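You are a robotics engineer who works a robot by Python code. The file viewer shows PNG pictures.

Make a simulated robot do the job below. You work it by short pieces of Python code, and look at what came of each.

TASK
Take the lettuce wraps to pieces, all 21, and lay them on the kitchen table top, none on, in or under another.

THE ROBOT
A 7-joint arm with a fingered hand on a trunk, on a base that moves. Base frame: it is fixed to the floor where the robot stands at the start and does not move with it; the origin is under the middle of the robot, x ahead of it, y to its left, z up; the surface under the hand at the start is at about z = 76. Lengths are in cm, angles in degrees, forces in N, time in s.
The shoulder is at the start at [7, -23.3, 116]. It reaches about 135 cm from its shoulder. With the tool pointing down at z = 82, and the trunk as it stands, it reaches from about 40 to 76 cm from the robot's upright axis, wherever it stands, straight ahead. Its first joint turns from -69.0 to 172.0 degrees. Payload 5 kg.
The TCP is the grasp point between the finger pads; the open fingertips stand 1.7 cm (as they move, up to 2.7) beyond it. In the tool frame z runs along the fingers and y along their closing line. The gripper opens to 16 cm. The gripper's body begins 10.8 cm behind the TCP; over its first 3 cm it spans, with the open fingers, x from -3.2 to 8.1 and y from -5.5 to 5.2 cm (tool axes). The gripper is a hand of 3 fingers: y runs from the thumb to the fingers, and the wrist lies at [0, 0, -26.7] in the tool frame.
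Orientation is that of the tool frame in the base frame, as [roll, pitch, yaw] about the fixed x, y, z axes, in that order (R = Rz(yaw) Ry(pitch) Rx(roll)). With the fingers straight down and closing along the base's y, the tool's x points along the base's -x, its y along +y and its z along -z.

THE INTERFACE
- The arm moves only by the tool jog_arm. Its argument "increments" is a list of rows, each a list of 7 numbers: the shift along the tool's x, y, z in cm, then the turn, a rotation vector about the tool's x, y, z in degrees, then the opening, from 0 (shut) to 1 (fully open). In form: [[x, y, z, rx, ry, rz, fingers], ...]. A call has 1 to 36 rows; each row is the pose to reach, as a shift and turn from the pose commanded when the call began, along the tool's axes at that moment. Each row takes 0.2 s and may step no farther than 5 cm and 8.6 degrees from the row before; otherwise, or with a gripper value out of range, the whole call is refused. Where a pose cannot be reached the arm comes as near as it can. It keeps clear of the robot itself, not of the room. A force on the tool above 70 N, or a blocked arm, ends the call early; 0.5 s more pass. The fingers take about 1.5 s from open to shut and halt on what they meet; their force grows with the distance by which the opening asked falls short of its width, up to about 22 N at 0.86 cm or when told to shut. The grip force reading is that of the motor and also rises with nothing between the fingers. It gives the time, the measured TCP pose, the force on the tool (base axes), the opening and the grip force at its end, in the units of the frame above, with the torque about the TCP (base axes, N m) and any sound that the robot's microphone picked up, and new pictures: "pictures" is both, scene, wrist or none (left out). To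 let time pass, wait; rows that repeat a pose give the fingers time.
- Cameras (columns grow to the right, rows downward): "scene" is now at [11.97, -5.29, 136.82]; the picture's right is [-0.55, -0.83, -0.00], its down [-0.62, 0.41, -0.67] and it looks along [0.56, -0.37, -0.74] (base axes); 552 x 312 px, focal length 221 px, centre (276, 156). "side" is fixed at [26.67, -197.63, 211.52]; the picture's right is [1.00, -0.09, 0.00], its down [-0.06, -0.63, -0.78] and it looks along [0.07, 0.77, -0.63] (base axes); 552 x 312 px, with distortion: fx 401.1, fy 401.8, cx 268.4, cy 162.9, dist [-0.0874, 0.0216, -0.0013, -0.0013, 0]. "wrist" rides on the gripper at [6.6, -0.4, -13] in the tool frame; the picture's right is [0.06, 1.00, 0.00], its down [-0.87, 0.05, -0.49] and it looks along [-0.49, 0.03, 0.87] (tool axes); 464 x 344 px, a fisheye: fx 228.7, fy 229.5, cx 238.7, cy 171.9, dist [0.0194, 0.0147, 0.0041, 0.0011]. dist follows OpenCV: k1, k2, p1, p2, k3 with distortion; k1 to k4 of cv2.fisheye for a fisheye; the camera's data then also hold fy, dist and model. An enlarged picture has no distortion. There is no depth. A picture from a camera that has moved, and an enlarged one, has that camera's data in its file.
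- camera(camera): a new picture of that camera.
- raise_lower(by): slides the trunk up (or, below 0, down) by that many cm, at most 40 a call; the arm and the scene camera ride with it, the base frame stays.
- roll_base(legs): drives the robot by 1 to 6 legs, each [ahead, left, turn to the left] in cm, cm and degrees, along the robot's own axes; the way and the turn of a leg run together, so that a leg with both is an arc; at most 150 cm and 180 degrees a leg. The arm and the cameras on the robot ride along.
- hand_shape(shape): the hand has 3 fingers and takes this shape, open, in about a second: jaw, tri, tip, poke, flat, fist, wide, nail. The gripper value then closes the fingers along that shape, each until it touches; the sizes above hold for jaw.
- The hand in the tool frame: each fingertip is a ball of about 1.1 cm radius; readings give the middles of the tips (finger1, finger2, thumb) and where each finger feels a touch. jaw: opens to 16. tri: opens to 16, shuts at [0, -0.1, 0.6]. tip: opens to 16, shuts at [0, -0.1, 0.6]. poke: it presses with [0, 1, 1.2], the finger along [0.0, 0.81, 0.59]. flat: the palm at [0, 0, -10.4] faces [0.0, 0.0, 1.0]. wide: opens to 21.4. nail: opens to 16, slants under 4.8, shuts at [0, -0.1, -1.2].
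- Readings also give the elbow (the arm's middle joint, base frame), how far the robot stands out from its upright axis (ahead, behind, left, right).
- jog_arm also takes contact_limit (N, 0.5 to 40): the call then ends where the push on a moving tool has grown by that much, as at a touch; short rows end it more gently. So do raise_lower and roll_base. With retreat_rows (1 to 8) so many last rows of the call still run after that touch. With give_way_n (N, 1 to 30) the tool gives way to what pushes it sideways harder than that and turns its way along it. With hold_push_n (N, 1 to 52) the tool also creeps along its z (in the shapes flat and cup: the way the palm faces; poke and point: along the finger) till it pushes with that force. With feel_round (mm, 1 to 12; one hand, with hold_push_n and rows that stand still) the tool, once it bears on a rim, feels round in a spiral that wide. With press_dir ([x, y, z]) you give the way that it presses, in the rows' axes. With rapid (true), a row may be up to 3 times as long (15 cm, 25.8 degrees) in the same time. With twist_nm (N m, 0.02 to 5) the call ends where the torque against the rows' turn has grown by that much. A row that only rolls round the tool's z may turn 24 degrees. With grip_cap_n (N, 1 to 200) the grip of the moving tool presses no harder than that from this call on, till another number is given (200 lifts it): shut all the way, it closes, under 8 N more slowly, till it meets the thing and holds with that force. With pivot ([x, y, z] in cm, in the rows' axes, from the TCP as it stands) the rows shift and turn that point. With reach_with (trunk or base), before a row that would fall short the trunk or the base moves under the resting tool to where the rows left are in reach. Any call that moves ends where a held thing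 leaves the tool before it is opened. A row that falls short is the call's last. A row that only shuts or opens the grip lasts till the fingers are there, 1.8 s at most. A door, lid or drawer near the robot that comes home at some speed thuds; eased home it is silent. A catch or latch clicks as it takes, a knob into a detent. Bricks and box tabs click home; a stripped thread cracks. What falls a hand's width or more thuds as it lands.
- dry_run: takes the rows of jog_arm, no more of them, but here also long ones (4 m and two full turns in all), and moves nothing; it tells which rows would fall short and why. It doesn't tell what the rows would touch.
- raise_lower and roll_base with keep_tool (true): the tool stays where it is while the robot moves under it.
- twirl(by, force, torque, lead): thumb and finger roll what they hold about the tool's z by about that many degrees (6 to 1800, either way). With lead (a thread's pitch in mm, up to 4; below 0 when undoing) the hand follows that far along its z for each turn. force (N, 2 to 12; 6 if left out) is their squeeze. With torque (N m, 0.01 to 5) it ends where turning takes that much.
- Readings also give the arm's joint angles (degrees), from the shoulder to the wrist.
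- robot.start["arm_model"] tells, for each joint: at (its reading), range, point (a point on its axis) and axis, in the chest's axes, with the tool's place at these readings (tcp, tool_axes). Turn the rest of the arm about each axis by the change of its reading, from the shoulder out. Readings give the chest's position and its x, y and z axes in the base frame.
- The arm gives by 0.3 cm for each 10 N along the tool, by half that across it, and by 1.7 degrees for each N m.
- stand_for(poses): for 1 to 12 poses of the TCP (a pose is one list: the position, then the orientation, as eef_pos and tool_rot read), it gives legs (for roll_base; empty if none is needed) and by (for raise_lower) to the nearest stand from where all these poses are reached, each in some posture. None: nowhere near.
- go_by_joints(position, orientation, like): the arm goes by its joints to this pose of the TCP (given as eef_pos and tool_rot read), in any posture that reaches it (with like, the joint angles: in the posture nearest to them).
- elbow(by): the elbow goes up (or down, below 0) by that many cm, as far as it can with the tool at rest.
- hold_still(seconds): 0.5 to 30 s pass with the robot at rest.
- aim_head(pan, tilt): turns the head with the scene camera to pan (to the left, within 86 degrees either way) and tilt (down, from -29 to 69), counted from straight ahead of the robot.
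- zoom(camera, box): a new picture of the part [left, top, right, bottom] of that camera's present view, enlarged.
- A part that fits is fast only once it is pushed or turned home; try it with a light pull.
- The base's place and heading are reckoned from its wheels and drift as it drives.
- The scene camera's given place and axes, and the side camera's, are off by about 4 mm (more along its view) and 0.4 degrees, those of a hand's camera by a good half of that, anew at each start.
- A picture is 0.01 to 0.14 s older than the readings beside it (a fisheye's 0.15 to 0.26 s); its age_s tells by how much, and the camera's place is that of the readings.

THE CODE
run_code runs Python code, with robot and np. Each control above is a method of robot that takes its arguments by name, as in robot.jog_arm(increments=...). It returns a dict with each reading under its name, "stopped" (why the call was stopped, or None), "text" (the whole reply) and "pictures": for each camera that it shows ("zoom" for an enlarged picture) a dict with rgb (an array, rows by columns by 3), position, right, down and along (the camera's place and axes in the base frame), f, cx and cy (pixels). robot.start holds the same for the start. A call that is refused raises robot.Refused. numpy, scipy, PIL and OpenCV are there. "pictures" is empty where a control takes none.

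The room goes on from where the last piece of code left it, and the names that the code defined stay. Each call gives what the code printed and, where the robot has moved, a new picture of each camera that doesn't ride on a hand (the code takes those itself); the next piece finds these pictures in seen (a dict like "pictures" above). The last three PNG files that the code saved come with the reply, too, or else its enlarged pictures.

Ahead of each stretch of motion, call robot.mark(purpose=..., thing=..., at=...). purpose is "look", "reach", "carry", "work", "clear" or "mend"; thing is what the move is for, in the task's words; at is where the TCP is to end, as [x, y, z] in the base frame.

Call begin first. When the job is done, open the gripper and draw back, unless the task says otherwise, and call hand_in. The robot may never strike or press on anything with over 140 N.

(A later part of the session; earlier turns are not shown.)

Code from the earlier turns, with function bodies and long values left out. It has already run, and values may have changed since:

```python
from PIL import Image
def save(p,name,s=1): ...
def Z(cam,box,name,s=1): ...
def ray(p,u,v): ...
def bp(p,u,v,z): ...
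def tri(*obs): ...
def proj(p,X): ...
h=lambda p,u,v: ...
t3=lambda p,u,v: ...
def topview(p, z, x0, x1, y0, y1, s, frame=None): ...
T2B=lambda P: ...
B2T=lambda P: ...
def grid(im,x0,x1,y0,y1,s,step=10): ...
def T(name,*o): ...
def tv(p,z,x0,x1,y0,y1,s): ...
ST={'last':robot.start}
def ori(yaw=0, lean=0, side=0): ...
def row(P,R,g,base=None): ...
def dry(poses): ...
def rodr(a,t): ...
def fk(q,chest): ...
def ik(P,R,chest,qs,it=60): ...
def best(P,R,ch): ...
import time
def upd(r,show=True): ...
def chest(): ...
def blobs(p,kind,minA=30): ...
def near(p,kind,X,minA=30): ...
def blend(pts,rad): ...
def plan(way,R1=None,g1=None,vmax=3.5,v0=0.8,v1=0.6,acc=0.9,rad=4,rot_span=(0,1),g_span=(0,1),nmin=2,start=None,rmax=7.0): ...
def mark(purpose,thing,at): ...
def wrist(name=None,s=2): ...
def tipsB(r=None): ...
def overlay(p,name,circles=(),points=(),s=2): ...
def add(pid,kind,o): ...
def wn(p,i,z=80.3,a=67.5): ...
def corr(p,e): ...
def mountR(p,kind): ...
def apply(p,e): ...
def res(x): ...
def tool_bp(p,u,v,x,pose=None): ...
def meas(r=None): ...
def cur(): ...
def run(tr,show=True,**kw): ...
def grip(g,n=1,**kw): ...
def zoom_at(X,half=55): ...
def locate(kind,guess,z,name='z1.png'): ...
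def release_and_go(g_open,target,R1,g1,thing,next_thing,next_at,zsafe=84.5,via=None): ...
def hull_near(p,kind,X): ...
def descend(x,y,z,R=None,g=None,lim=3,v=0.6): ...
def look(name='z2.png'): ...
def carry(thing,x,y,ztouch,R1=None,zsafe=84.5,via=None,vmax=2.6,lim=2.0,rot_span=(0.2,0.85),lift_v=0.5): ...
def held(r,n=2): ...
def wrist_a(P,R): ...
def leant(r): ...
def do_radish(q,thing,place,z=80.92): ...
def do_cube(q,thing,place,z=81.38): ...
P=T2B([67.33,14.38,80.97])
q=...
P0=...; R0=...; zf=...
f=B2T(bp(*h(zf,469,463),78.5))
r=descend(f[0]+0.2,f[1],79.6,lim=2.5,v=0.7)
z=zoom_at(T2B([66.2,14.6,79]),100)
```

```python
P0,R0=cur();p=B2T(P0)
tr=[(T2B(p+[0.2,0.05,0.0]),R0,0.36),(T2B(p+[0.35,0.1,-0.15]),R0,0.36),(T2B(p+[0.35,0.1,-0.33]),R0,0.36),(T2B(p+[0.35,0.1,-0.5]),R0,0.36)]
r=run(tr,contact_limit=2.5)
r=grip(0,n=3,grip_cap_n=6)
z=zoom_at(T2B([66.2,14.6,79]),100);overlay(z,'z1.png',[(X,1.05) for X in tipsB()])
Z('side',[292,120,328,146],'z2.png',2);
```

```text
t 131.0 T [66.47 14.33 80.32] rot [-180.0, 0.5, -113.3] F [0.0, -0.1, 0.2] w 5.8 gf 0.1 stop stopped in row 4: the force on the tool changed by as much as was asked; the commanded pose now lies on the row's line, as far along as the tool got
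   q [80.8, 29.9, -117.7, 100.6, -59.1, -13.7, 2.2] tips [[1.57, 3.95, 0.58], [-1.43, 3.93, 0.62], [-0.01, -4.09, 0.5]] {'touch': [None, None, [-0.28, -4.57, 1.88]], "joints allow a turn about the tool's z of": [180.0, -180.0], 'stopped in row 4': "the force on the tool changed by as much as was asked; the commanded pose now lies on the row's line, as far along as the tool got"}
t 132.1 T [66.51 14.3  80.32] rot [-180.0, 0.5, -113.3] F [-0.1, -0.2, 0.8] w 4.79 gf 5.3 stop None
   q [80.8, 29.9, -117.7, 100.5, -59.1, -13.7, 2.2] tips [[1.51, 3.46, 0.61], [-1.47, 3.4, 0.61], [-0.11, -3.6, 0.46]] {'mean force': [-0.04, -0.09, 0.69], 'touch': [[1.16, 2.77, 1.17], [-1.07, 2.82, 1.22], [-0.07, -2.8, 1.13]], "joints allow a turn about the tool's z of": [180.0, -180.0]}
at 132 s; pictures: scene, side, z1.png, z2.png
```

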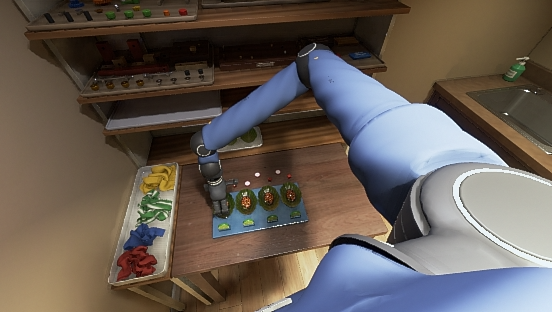

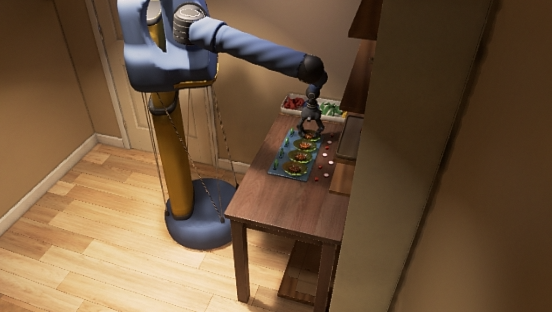

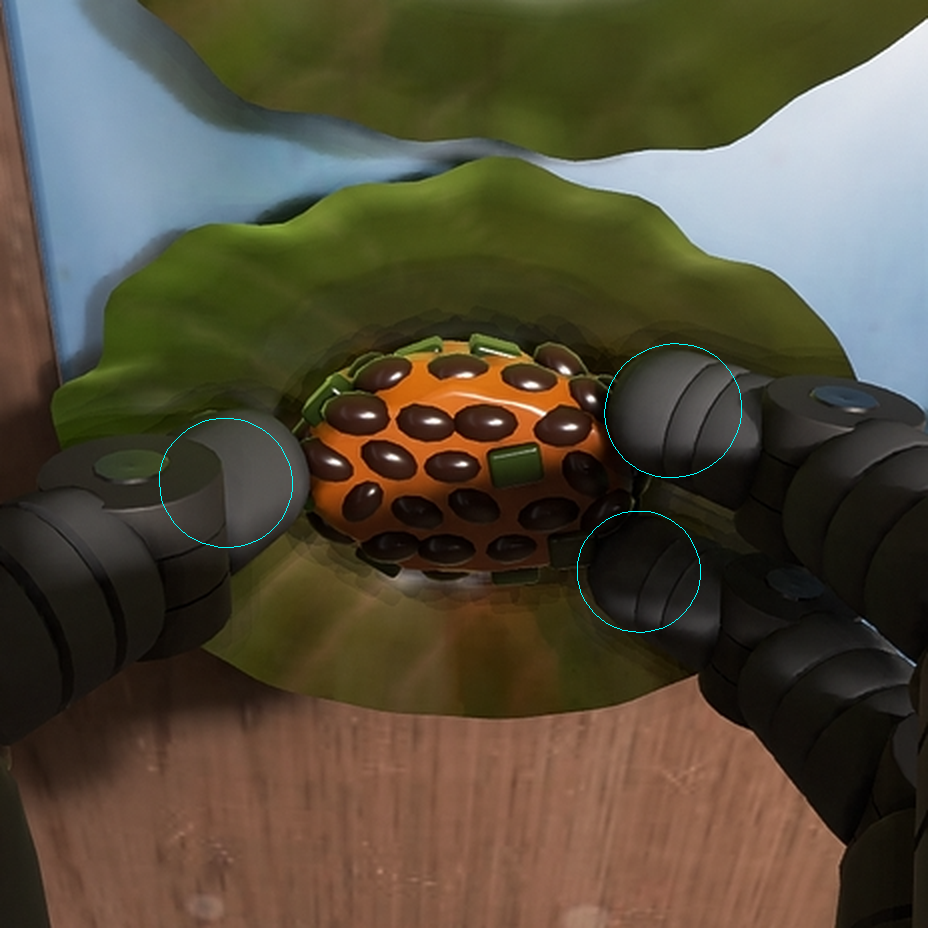

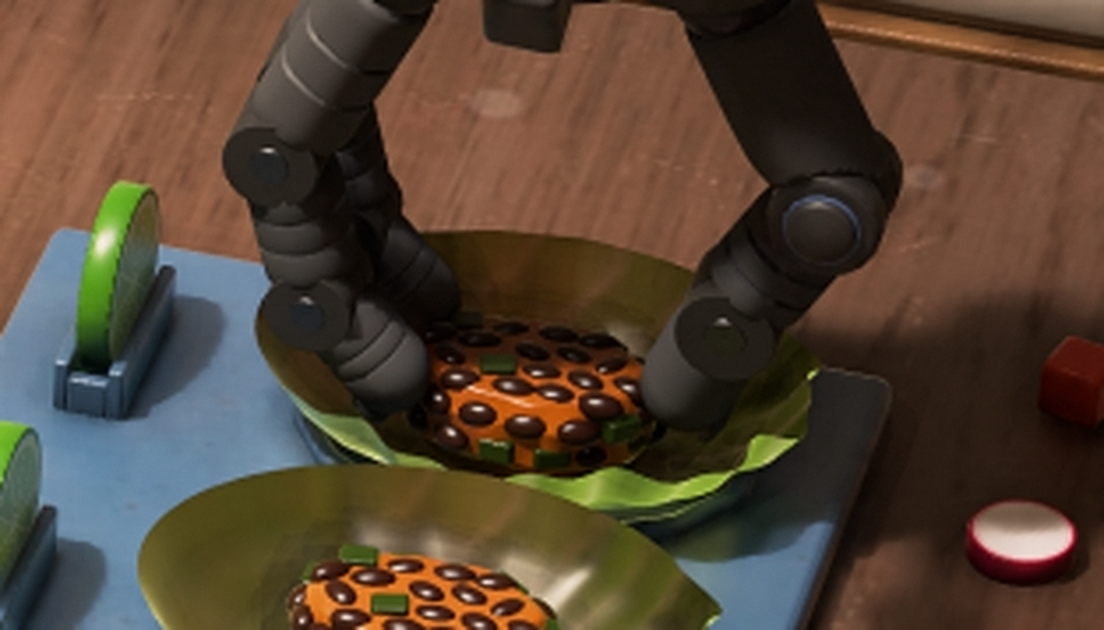

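```python
mark('carry','filling of the left wrap',[48.7,28,79.2])
p=B2T(cur()[0])
r=run(plan([p+[0,0,2.5]],vmax=0.6,v0=0.2,v1=0.6,acc=0.2))
z=zoom_at(T2B([66.2,14.6,81]),100);overlay(z,'z1.png',[(X,1.05) for X in tipsB()])
Z('side',[292,120,328,146],'z2.png',2);
```

```text
t 133.4 T [66.73 14.2  81.12] rot [179.9, 0.3, -113.3] F [0.1, -0.1, -0.6] w 2.81 gf 0.0 stop stopped in row 4: the held thing left the tool; the commanded pose is now the measured one
   q [81.4, 30.4, -117.3, 101.3, -59.9, -13.4, 2.5] tips [[1.53, 2.43, 0.64], [-1.45, 2.54, 0.71], [0.02, -2.63, 0.55]] {"joints allow a turn about the tool's z of": [180.0, -180.0], 'stopped in row 4': 'the held thing left the tool; the commanded pose is now the measured one'}
at 134 s; pictures: scene, side, z1.png, z2.png
```

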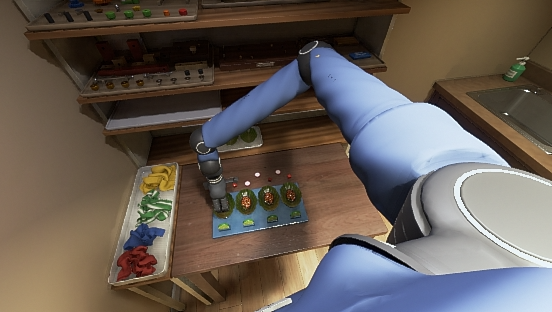

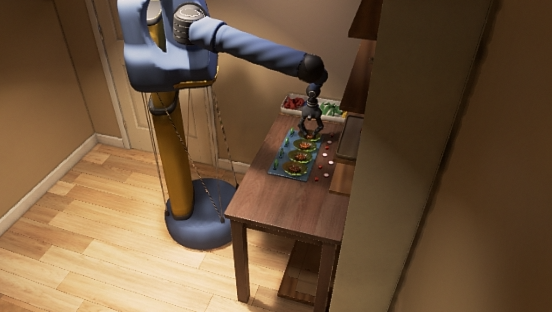

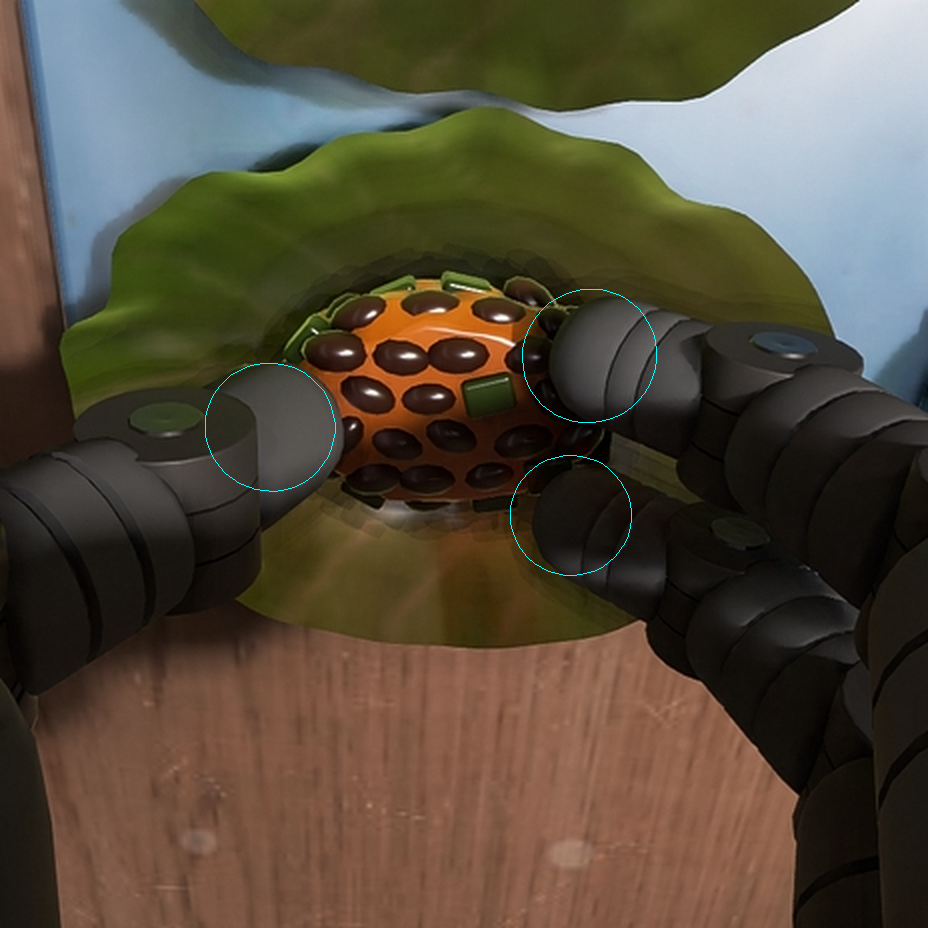

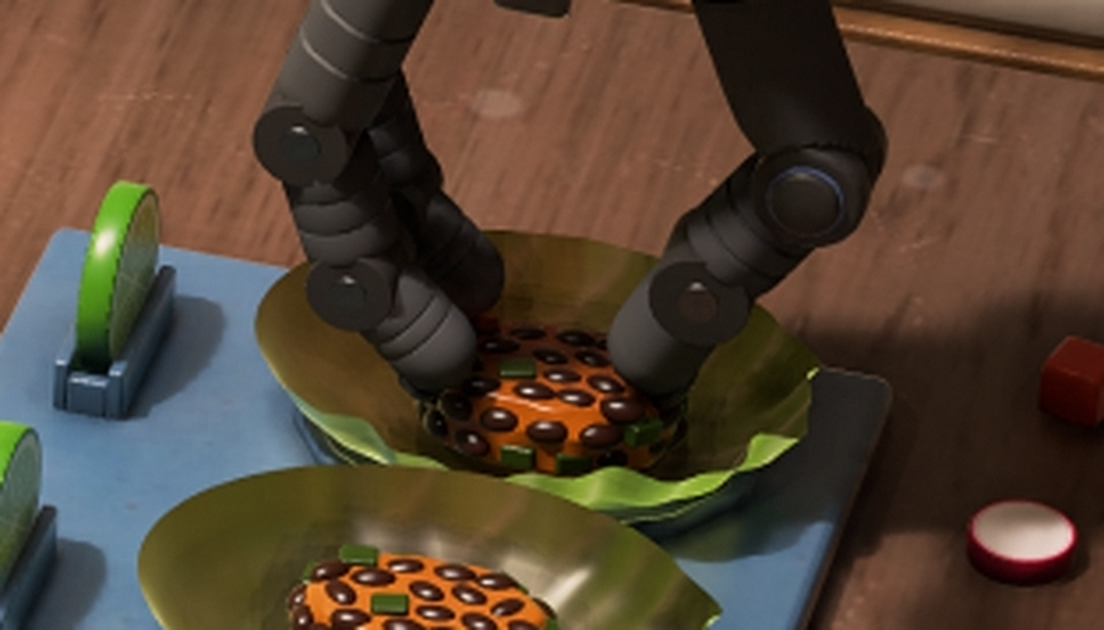

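```python
mark('mend','filling of the left wrap',[66.15,14.3,79.8])
P0,R0=cur();P=T2B([66.25,14.3,81.4])
r=run([(P0+[0,0,0.15],R0,0.35),(P,ori(90),0.35),(P,ori(90),0.35),(P,ori(90),0.35)])
time.sleep(0.4)
zf=zoom_at(T2B([66.2,14.4,79]),100);overlay(zf,'z1.png',[(X,1.05) for X in tipsB()])
Image.fromarray(grid(topview(zf,78.5,58,74,7,22,45,T2B),58,74,7,22,45,1)).save('z2.png')
Image.fromarray(grid(topview(zf,80.1,58,74,7,22,45,T2B),58,74,7,22,45,1)).save('z3.png')
```

```text
t 134.6 T [66.32 14.21 81.51] rot [179.9, 0.3, -113.3] F [0.0, -1.0, 0.5] w 5.63 gf 0.1 stop None
   q [81.5, 30.3, -117.1, 101.9, -60.2, -13.6, 3.1] tips [[1.47, 3.76, 0.66], [-1.52, 3.83, 0.66], [-0.02, -4.0, 0.41]] {'mean force': [0.41, 0.05, 0.4], "joints allow a turn about the tool's z of": [170.0, -180.0]}
at 135 s; pictures: scene, side, z1.png, z2.png, z3.png
```

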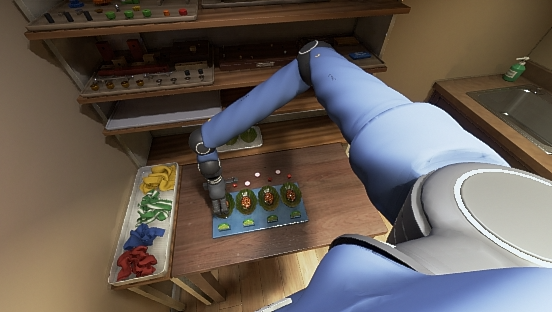

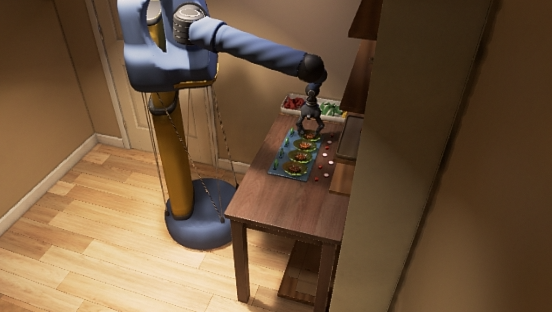

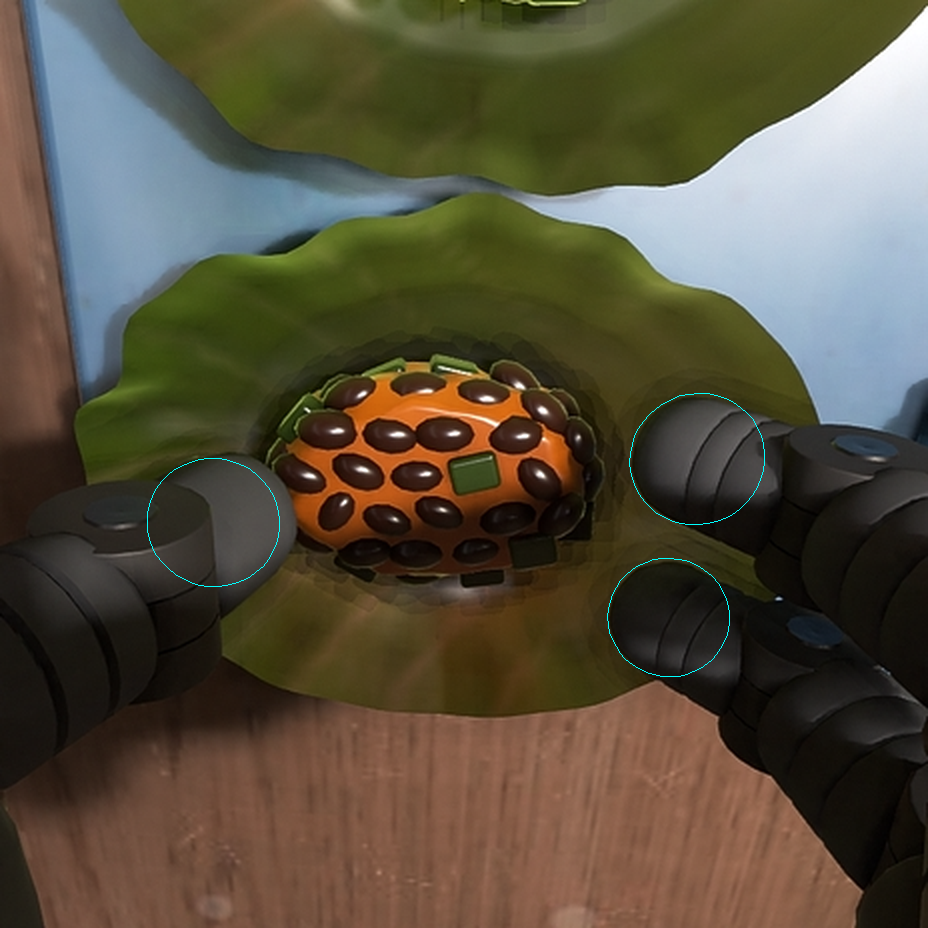

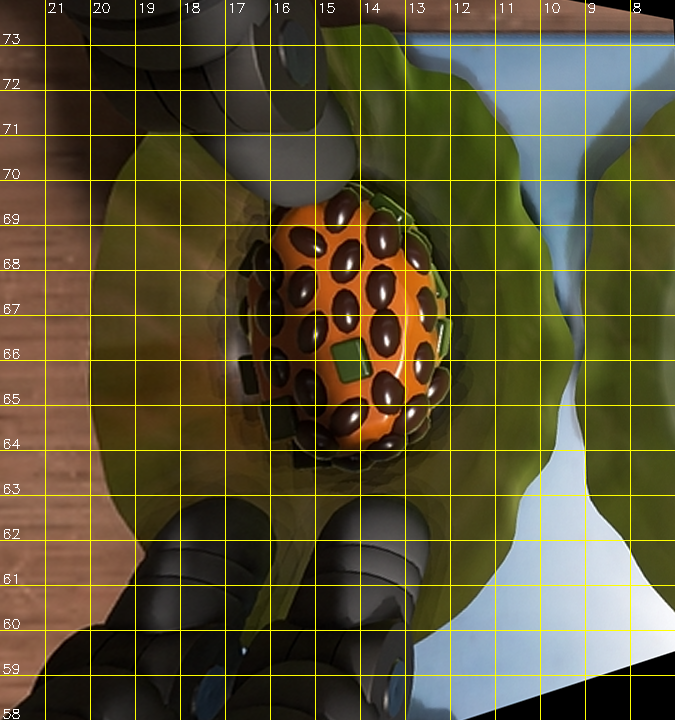

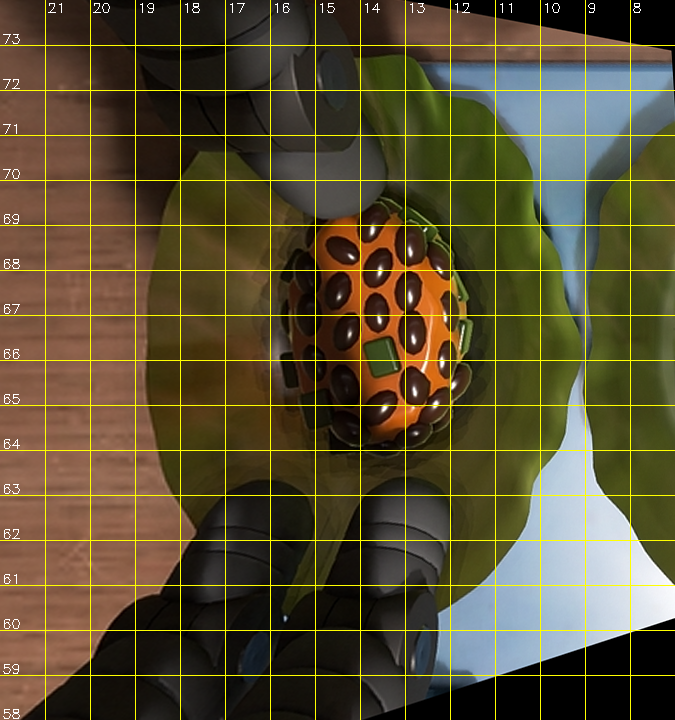

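```python
R0=ori(90)
pts=[[66.7,14.3,81.3],[66.9,14.3,80.95],[66.8,14.3,80.65],[66.6,14.3,80.4],[66.4,14.3,80.15],[66.22,14.3,79.92],[66.15,14.3,79.72]]
r=run([(T2B(p),R0,0.35) for p in pts],contact_limit=4.5)
z=zoom_at(T2B([66.2,14.6,79]),100);overlay(z,'z1.png',[(X,1.05) for X in tipsB()])
Z('side',[292,120,328,146],'z2.png',2);
```

```text
t 136.7 T [66.11 14.07 80.03] rot [-180.0, 0.3, -113.3] F [0.6, 0.2, 1.8] w 5.45 gf 0.0 stop stopped in row 7: the force on the tool changed by as much as was asked; the commanded pose now lies on the row's line, as far along as the tool got
   q [80.3, 30.1, -117.3, 100.9, -59.4, -14.3, 2.3] tips [[1.47, 3.76, 0.66], [-1.52, 3.83, 0.66], [0.04, -3.91, 0.49]] {'touch': [None, None, [0.16, -3.53, 1.39]], "joints allow a turn about the tool's z of": [180.0, -180.0], 'stopped in row 7': "the force on the tool changed by as much as was asked; the commanded pose now lies on the row's line, as far along as the tool got"}
at 137 s; pictures: scene, side, z1.png, z2.png
```

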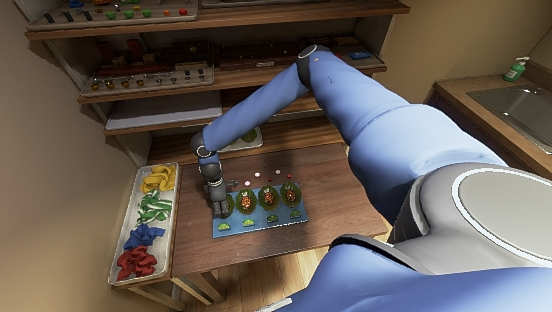

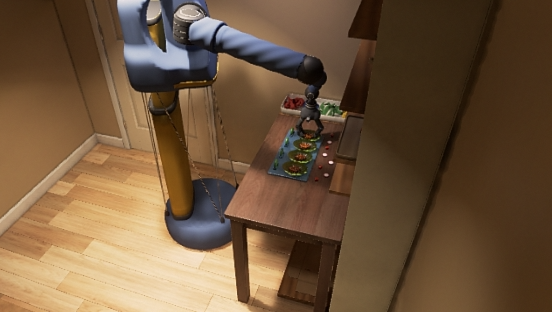

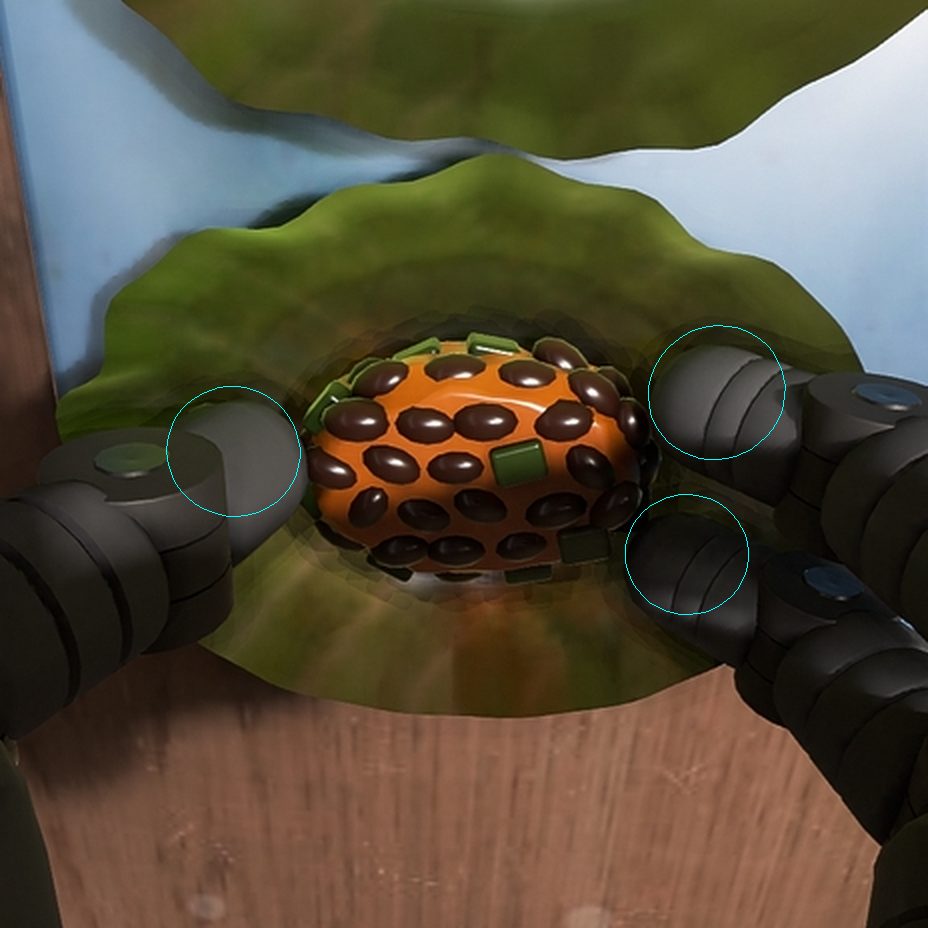

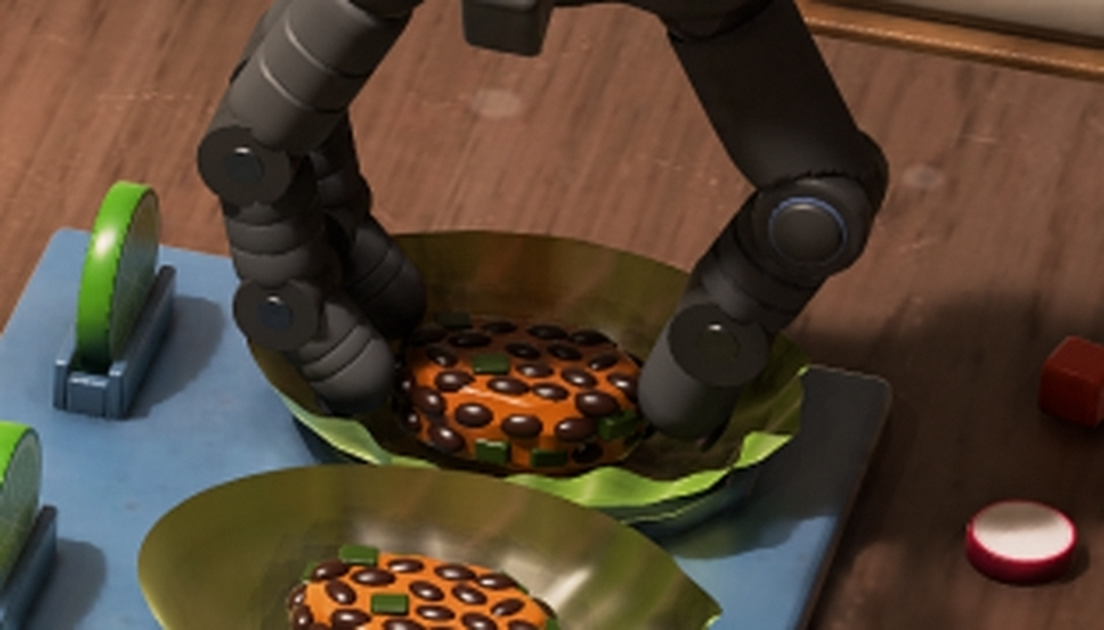

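```python
P0,R0=cur();p=B2T(P0)
r=run([(T2B(p+[-0.08,0.05,0]),R0,0.35),(T2B(p+[-0.15,0.1,0]),R0,0.35),(T2B(p+[-0.15,0.1,0]),R0,0.35)],hold_push_n=4)
r=grip(0,n=2,grip_cap_n=6,hold_push_n=3)
z=zoom_at(T2B([66.2,14.6,79]),100);overlay(z,'z1.png',[(X,1.05) for X in tipsB()])
Z('side',[292,120,328,146],'z2.png',2);
```

```text
t 137.8 T [66.15 14.43 80.07] rot [179.8, 0.3, -113.3] F [-0.1, -1.0, 3.0] w 5.51 gf 0.0 stop None
   q [80.3, 30.0, -117.2, 100.8, -59.5, -14.2, 2.3] tips [[1.47, 3.76, 0.66], [-1.52, 3.83, 0.66], [0.0, -4.05, 0.5]] {'touch': [[2.08, 4.28, 1.34], [-2.12, 3.71, 1.92], [0.48, -4.21, 1.66]], "joints allow a turn about the tool's z of": [180.0, -180.0]}
t 138.7 T [66.17 14.43 80.02] rot [179.9, 0.3, -113.3] F [0.6, -0.4, 2.0] w 5.09 gf 4.4 stop None
   q [80.2, 29.9, -117.2, 100.8, -59.4, -14.3, 2.3] tips [[1.48, 3.51, 0.59], [-1.44, 3.5, 0.54], [-0.02, -3.84, 0.49]] {'mean force': [-0.12, -0.18, 2.11], 'touch': [[1.1, 2.89, 1.11], [-1.13, 2.91, 1.12], [-0.14, -3.1, 1.09]], "joints allow a turn about the tool's z of": [180.0, -180.0]}
at 139 s; pictures: scene, side, z1.png, z2.png
```

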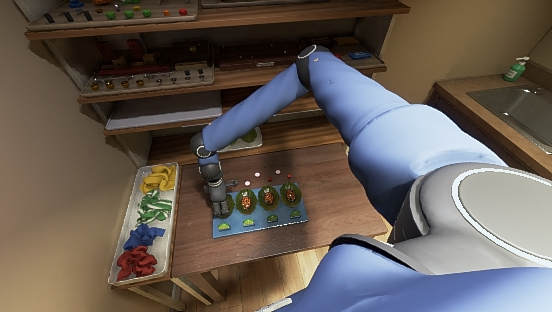

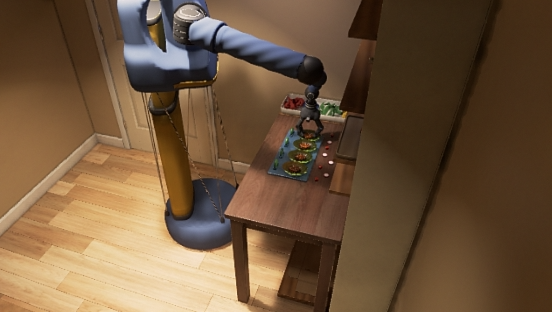

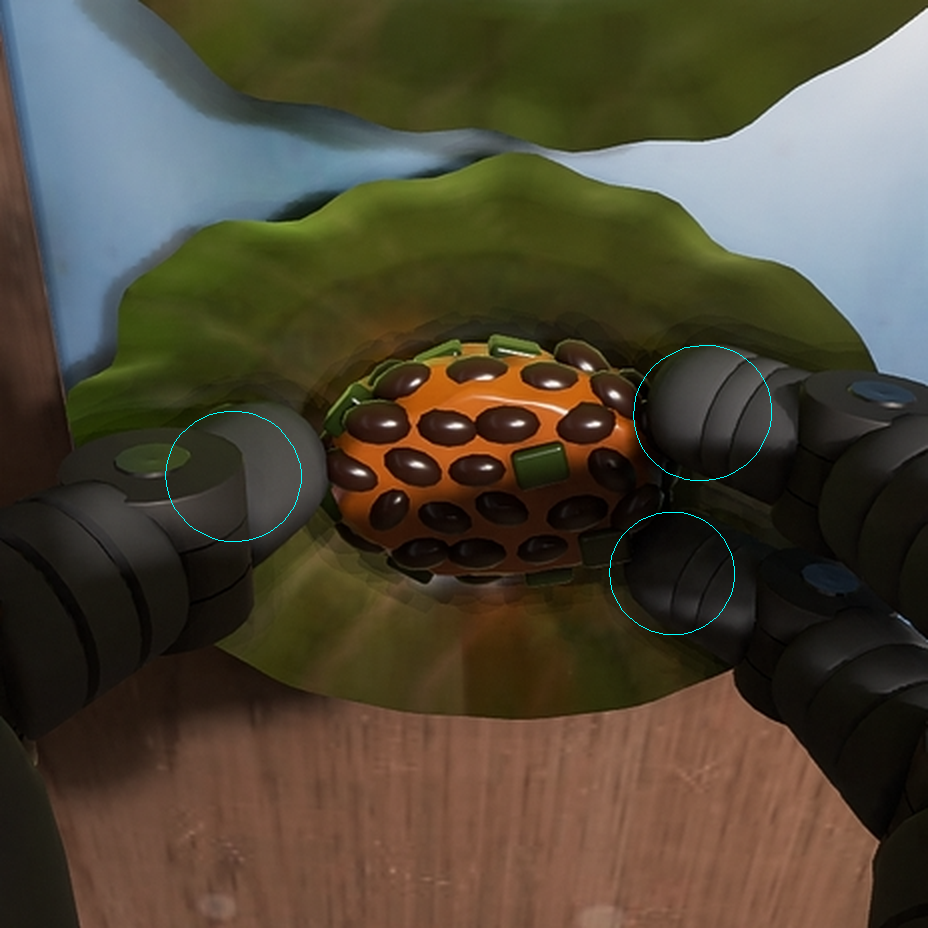

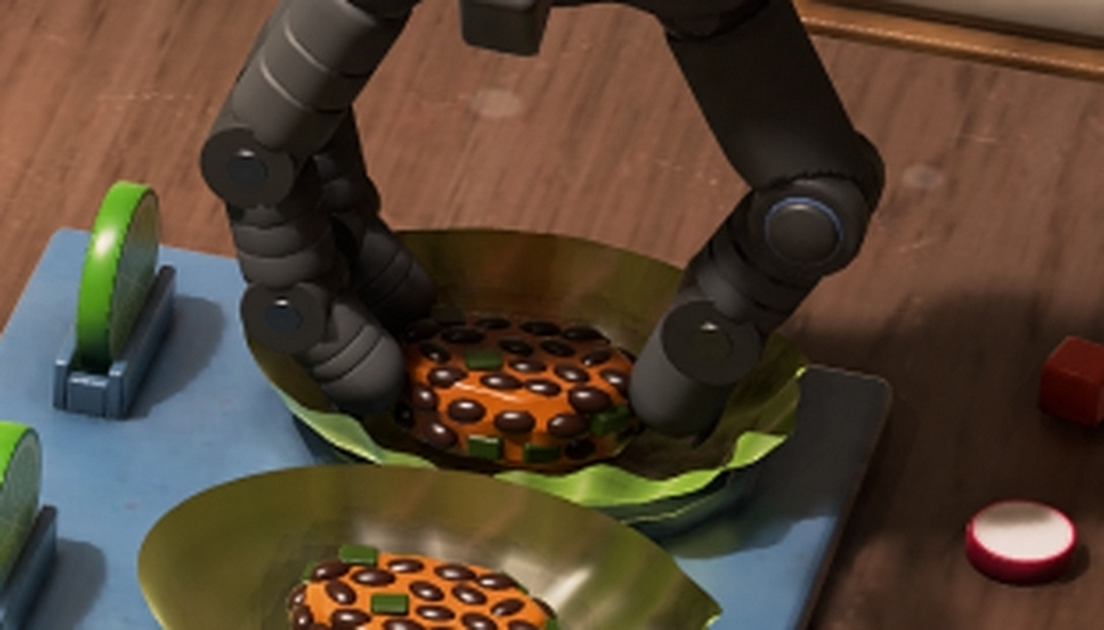

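```python
mark('mend','filling of the left wrap',[66.0,14.3,80.25])
P0,R0=cur();p=B2T(P0)
tr=[(P0+[0,0,0.1],R0,0.36),(P0+[0,0,0.5],R0,0.36),(P0+[0,0,1.3],R0,0.36),(P0+[0,0,2.2],R0,0.35)]
for k in range(1,12):
    s=k/11;tr.append((T2B([p[0]+(66.0-p[0])*s,p[1]+(14.3-p[1])*s,82.3+0.5*np.sin(np.pi*s)+0.2*s]),ori(90*(1-s)),0.35+(0.225-0.35)*min(1,1.5*s)))
r=run(tr)
time.sleep(0.4)
zf=zoom_at(T2B([66.2,14.4,79]),100);overlay(zf,'z1.png',[(X,1.05) for X in tipsB()])
Image.fromarray(grid(topview(zf,78.5,58,74,7,22,45,T2B),58,74,7,22,45,1)).save('z2.png')
```

```text
t 142.2 T [65.88 14.2  82.47] rot [-179.9, 0.2, 156.6] F [-0.2, 0.7, -0.3] w 3.69 gf 0.0 stop None
   q [74.2, 32.9, -104.8, 102.2, -69.8, -18.3, 91.3] tips [[1.49, 2.79, 0.6], [-1.56, 2.93, 0.7], [-0.07, -2.94, 0.51]] {"joints allow a turn about the tool's z of": [80.0, -270.0]}
at 142 s; pictures: scene, side, z1.png, z2.png
```

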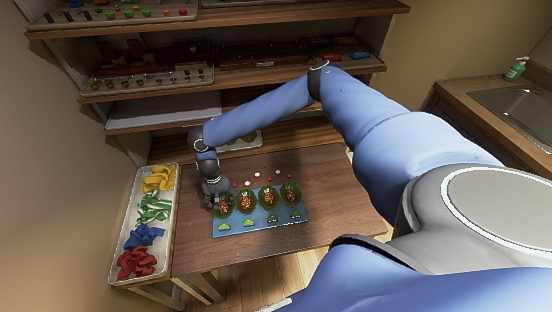

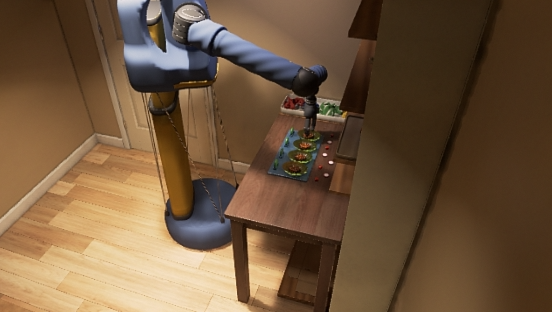

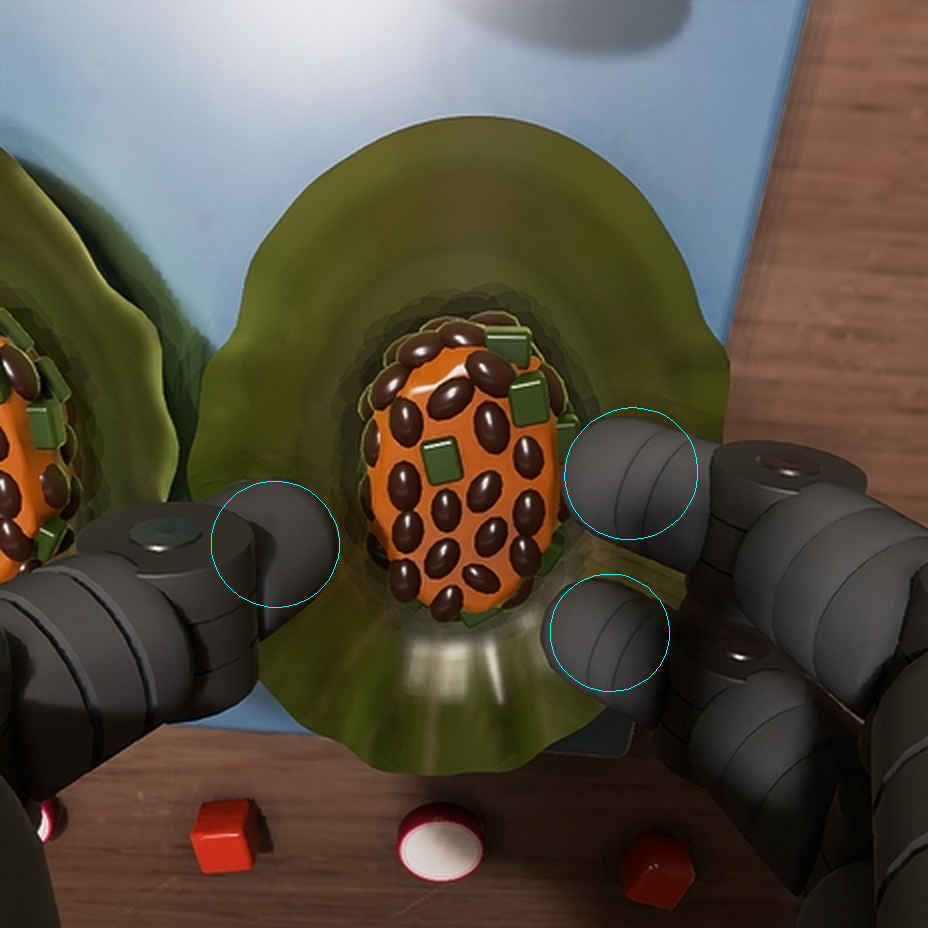

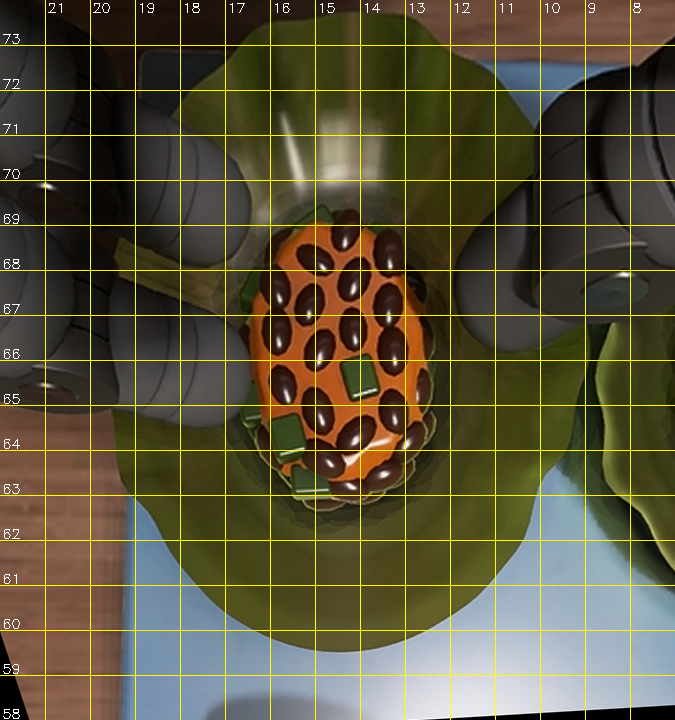

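```python
r=descend(65.97,14.32,79.85,lim=3,v=0.5)
r=grip(0,n=3,grip_cap_n=6)
def angles(r):
    out=[]
    for t,f in zip(r.get('touch',[None]*3),r['fingertips']):
        if t is None: out.append(None);continue
        v=np.array(t)-np.array(f);out.append(int(round(np.degrees(np.arcsin(v[2]/np.linalg.norm(v))))))
    print('contact angles',out);return out
angles(r)
z=zoom_at(T2B([66.2,14.6,79]),100);overlay(z,'z1.png',[(X,1.05) for X in tipsB()])
Z('side',[292,120,328,146],'z2.png',2);
```

```text
t 144.0 T [65.81 14.19 80.31] rot [-179.9, 0.2, 156.7] F [1.4, 0.1, 1.3] w 3.66 gf 0.0 stop stopped in row 6: the force on the tool changed by as much as was asked; the commanded pose now lies on the row's line, as far along as the tool got
   q [73.4, 32.4, -106.0, 100.6, -67.9, -18.8, 90.0] tips [[1.49, 2.79, 0.6], [-1.61, 2.73, 0.65], [-0.07, -2.94, 0.51]] {'touch': [[1.52, 4.62, 0.23], [-1.46, 4.4, 0.44], [-0.01, -4.27, 0.46]], "joints allow a turn about the tool's z of": [80.0, -270.0], 'stopped in row 6': "the force on the tool changed by as much as was asked; the commanded pose now lies on the row's line, as far along as the tool got"}
t 144.9 T [65.81 14.19 80.32] rot [-179.9, 0.2, 156.7] F [-0.4, -0.1, 0.5] w 3.06 gf 5.4 stop None
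   q [73.4, 32.4, -106.0, 100.6, -67.9, -18.8, 90.0] tips [[1.47, 2.51, 0.59], [-1.5, 2.47, 0.61], [0.01, -2.69, 0.5]] {'mean force': [0.13, 0.41, 0.8], 'touch': [[1.17, 1.77, 1.07], [-1.31, 1.77, 1.03], [-0.01, -1.76, 1.01]], "joints allow a turn about the tool's z of": [80.0, -270.0]}
contact angles [31, 30, 29]
at 145 s; pictures: scene, side, z1.png, z2.png
```

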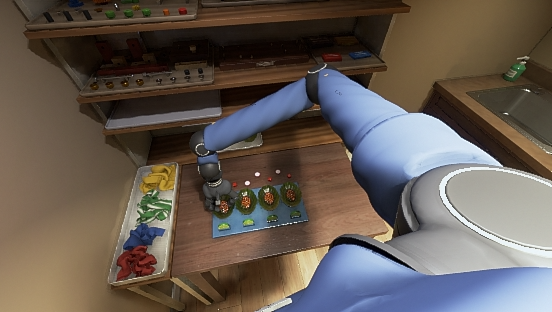

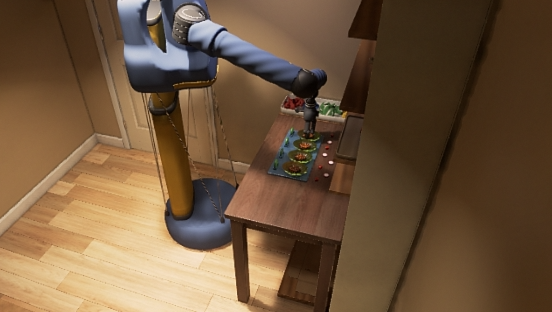

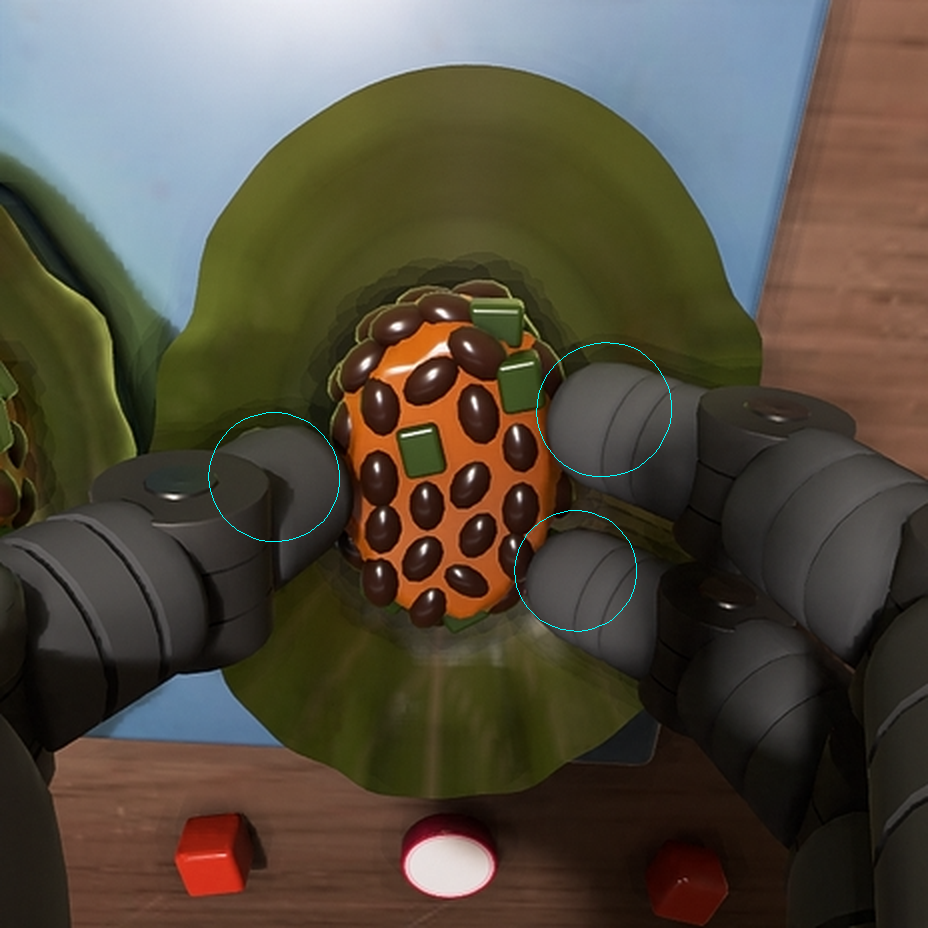

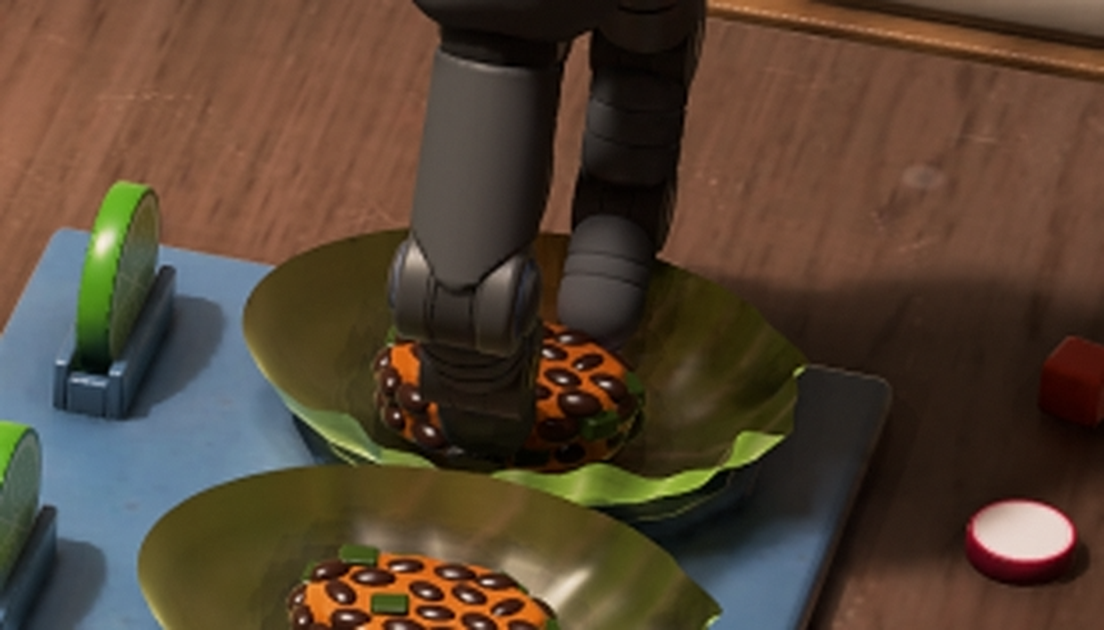

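```python
mark('carry','filling of the left wrap',[49,27.5,79.1])
p=B2T(cur()[0])
r=run(plan([p+[0,0,2.5]],vmax=0.6,v0=0.2,v1=0.6,acc=0.2));angles(r)
z=zoom_at(T2B([66.2,14.6,81]),100);overlay(z,'z1.png',[(X,1.05) for X in tipsB()])
Z('side',[292,120,328,146],'z2.png',2);
```

```text
t 146.1 T [65.99 14.21 81.52] rot [-179.9, 0.2, 156.7] F [0.3, -0.7, -0.4] w 1.28 gf 0.1 stop stopped in row 4: the held thing left the tool; the commanded pose is now the measured one
   q [74.0, 32.7, -105.4, 101.4, -68.9, -18.4, 90.5] tips [[1.57, 1.74, 0.73], [-1.52, 1.7, 0.66], [0.04, -1.92, 0.48]] {"joints allow a turn about the tool's z of": [80.0, -270.0], 'stopped in row 4': 'the held thing left the tool; the commanded pose is now the measured one'}
contact angles [None, None, None]
at 146 s; pictures: scene, side, z1.png, z2.png
```

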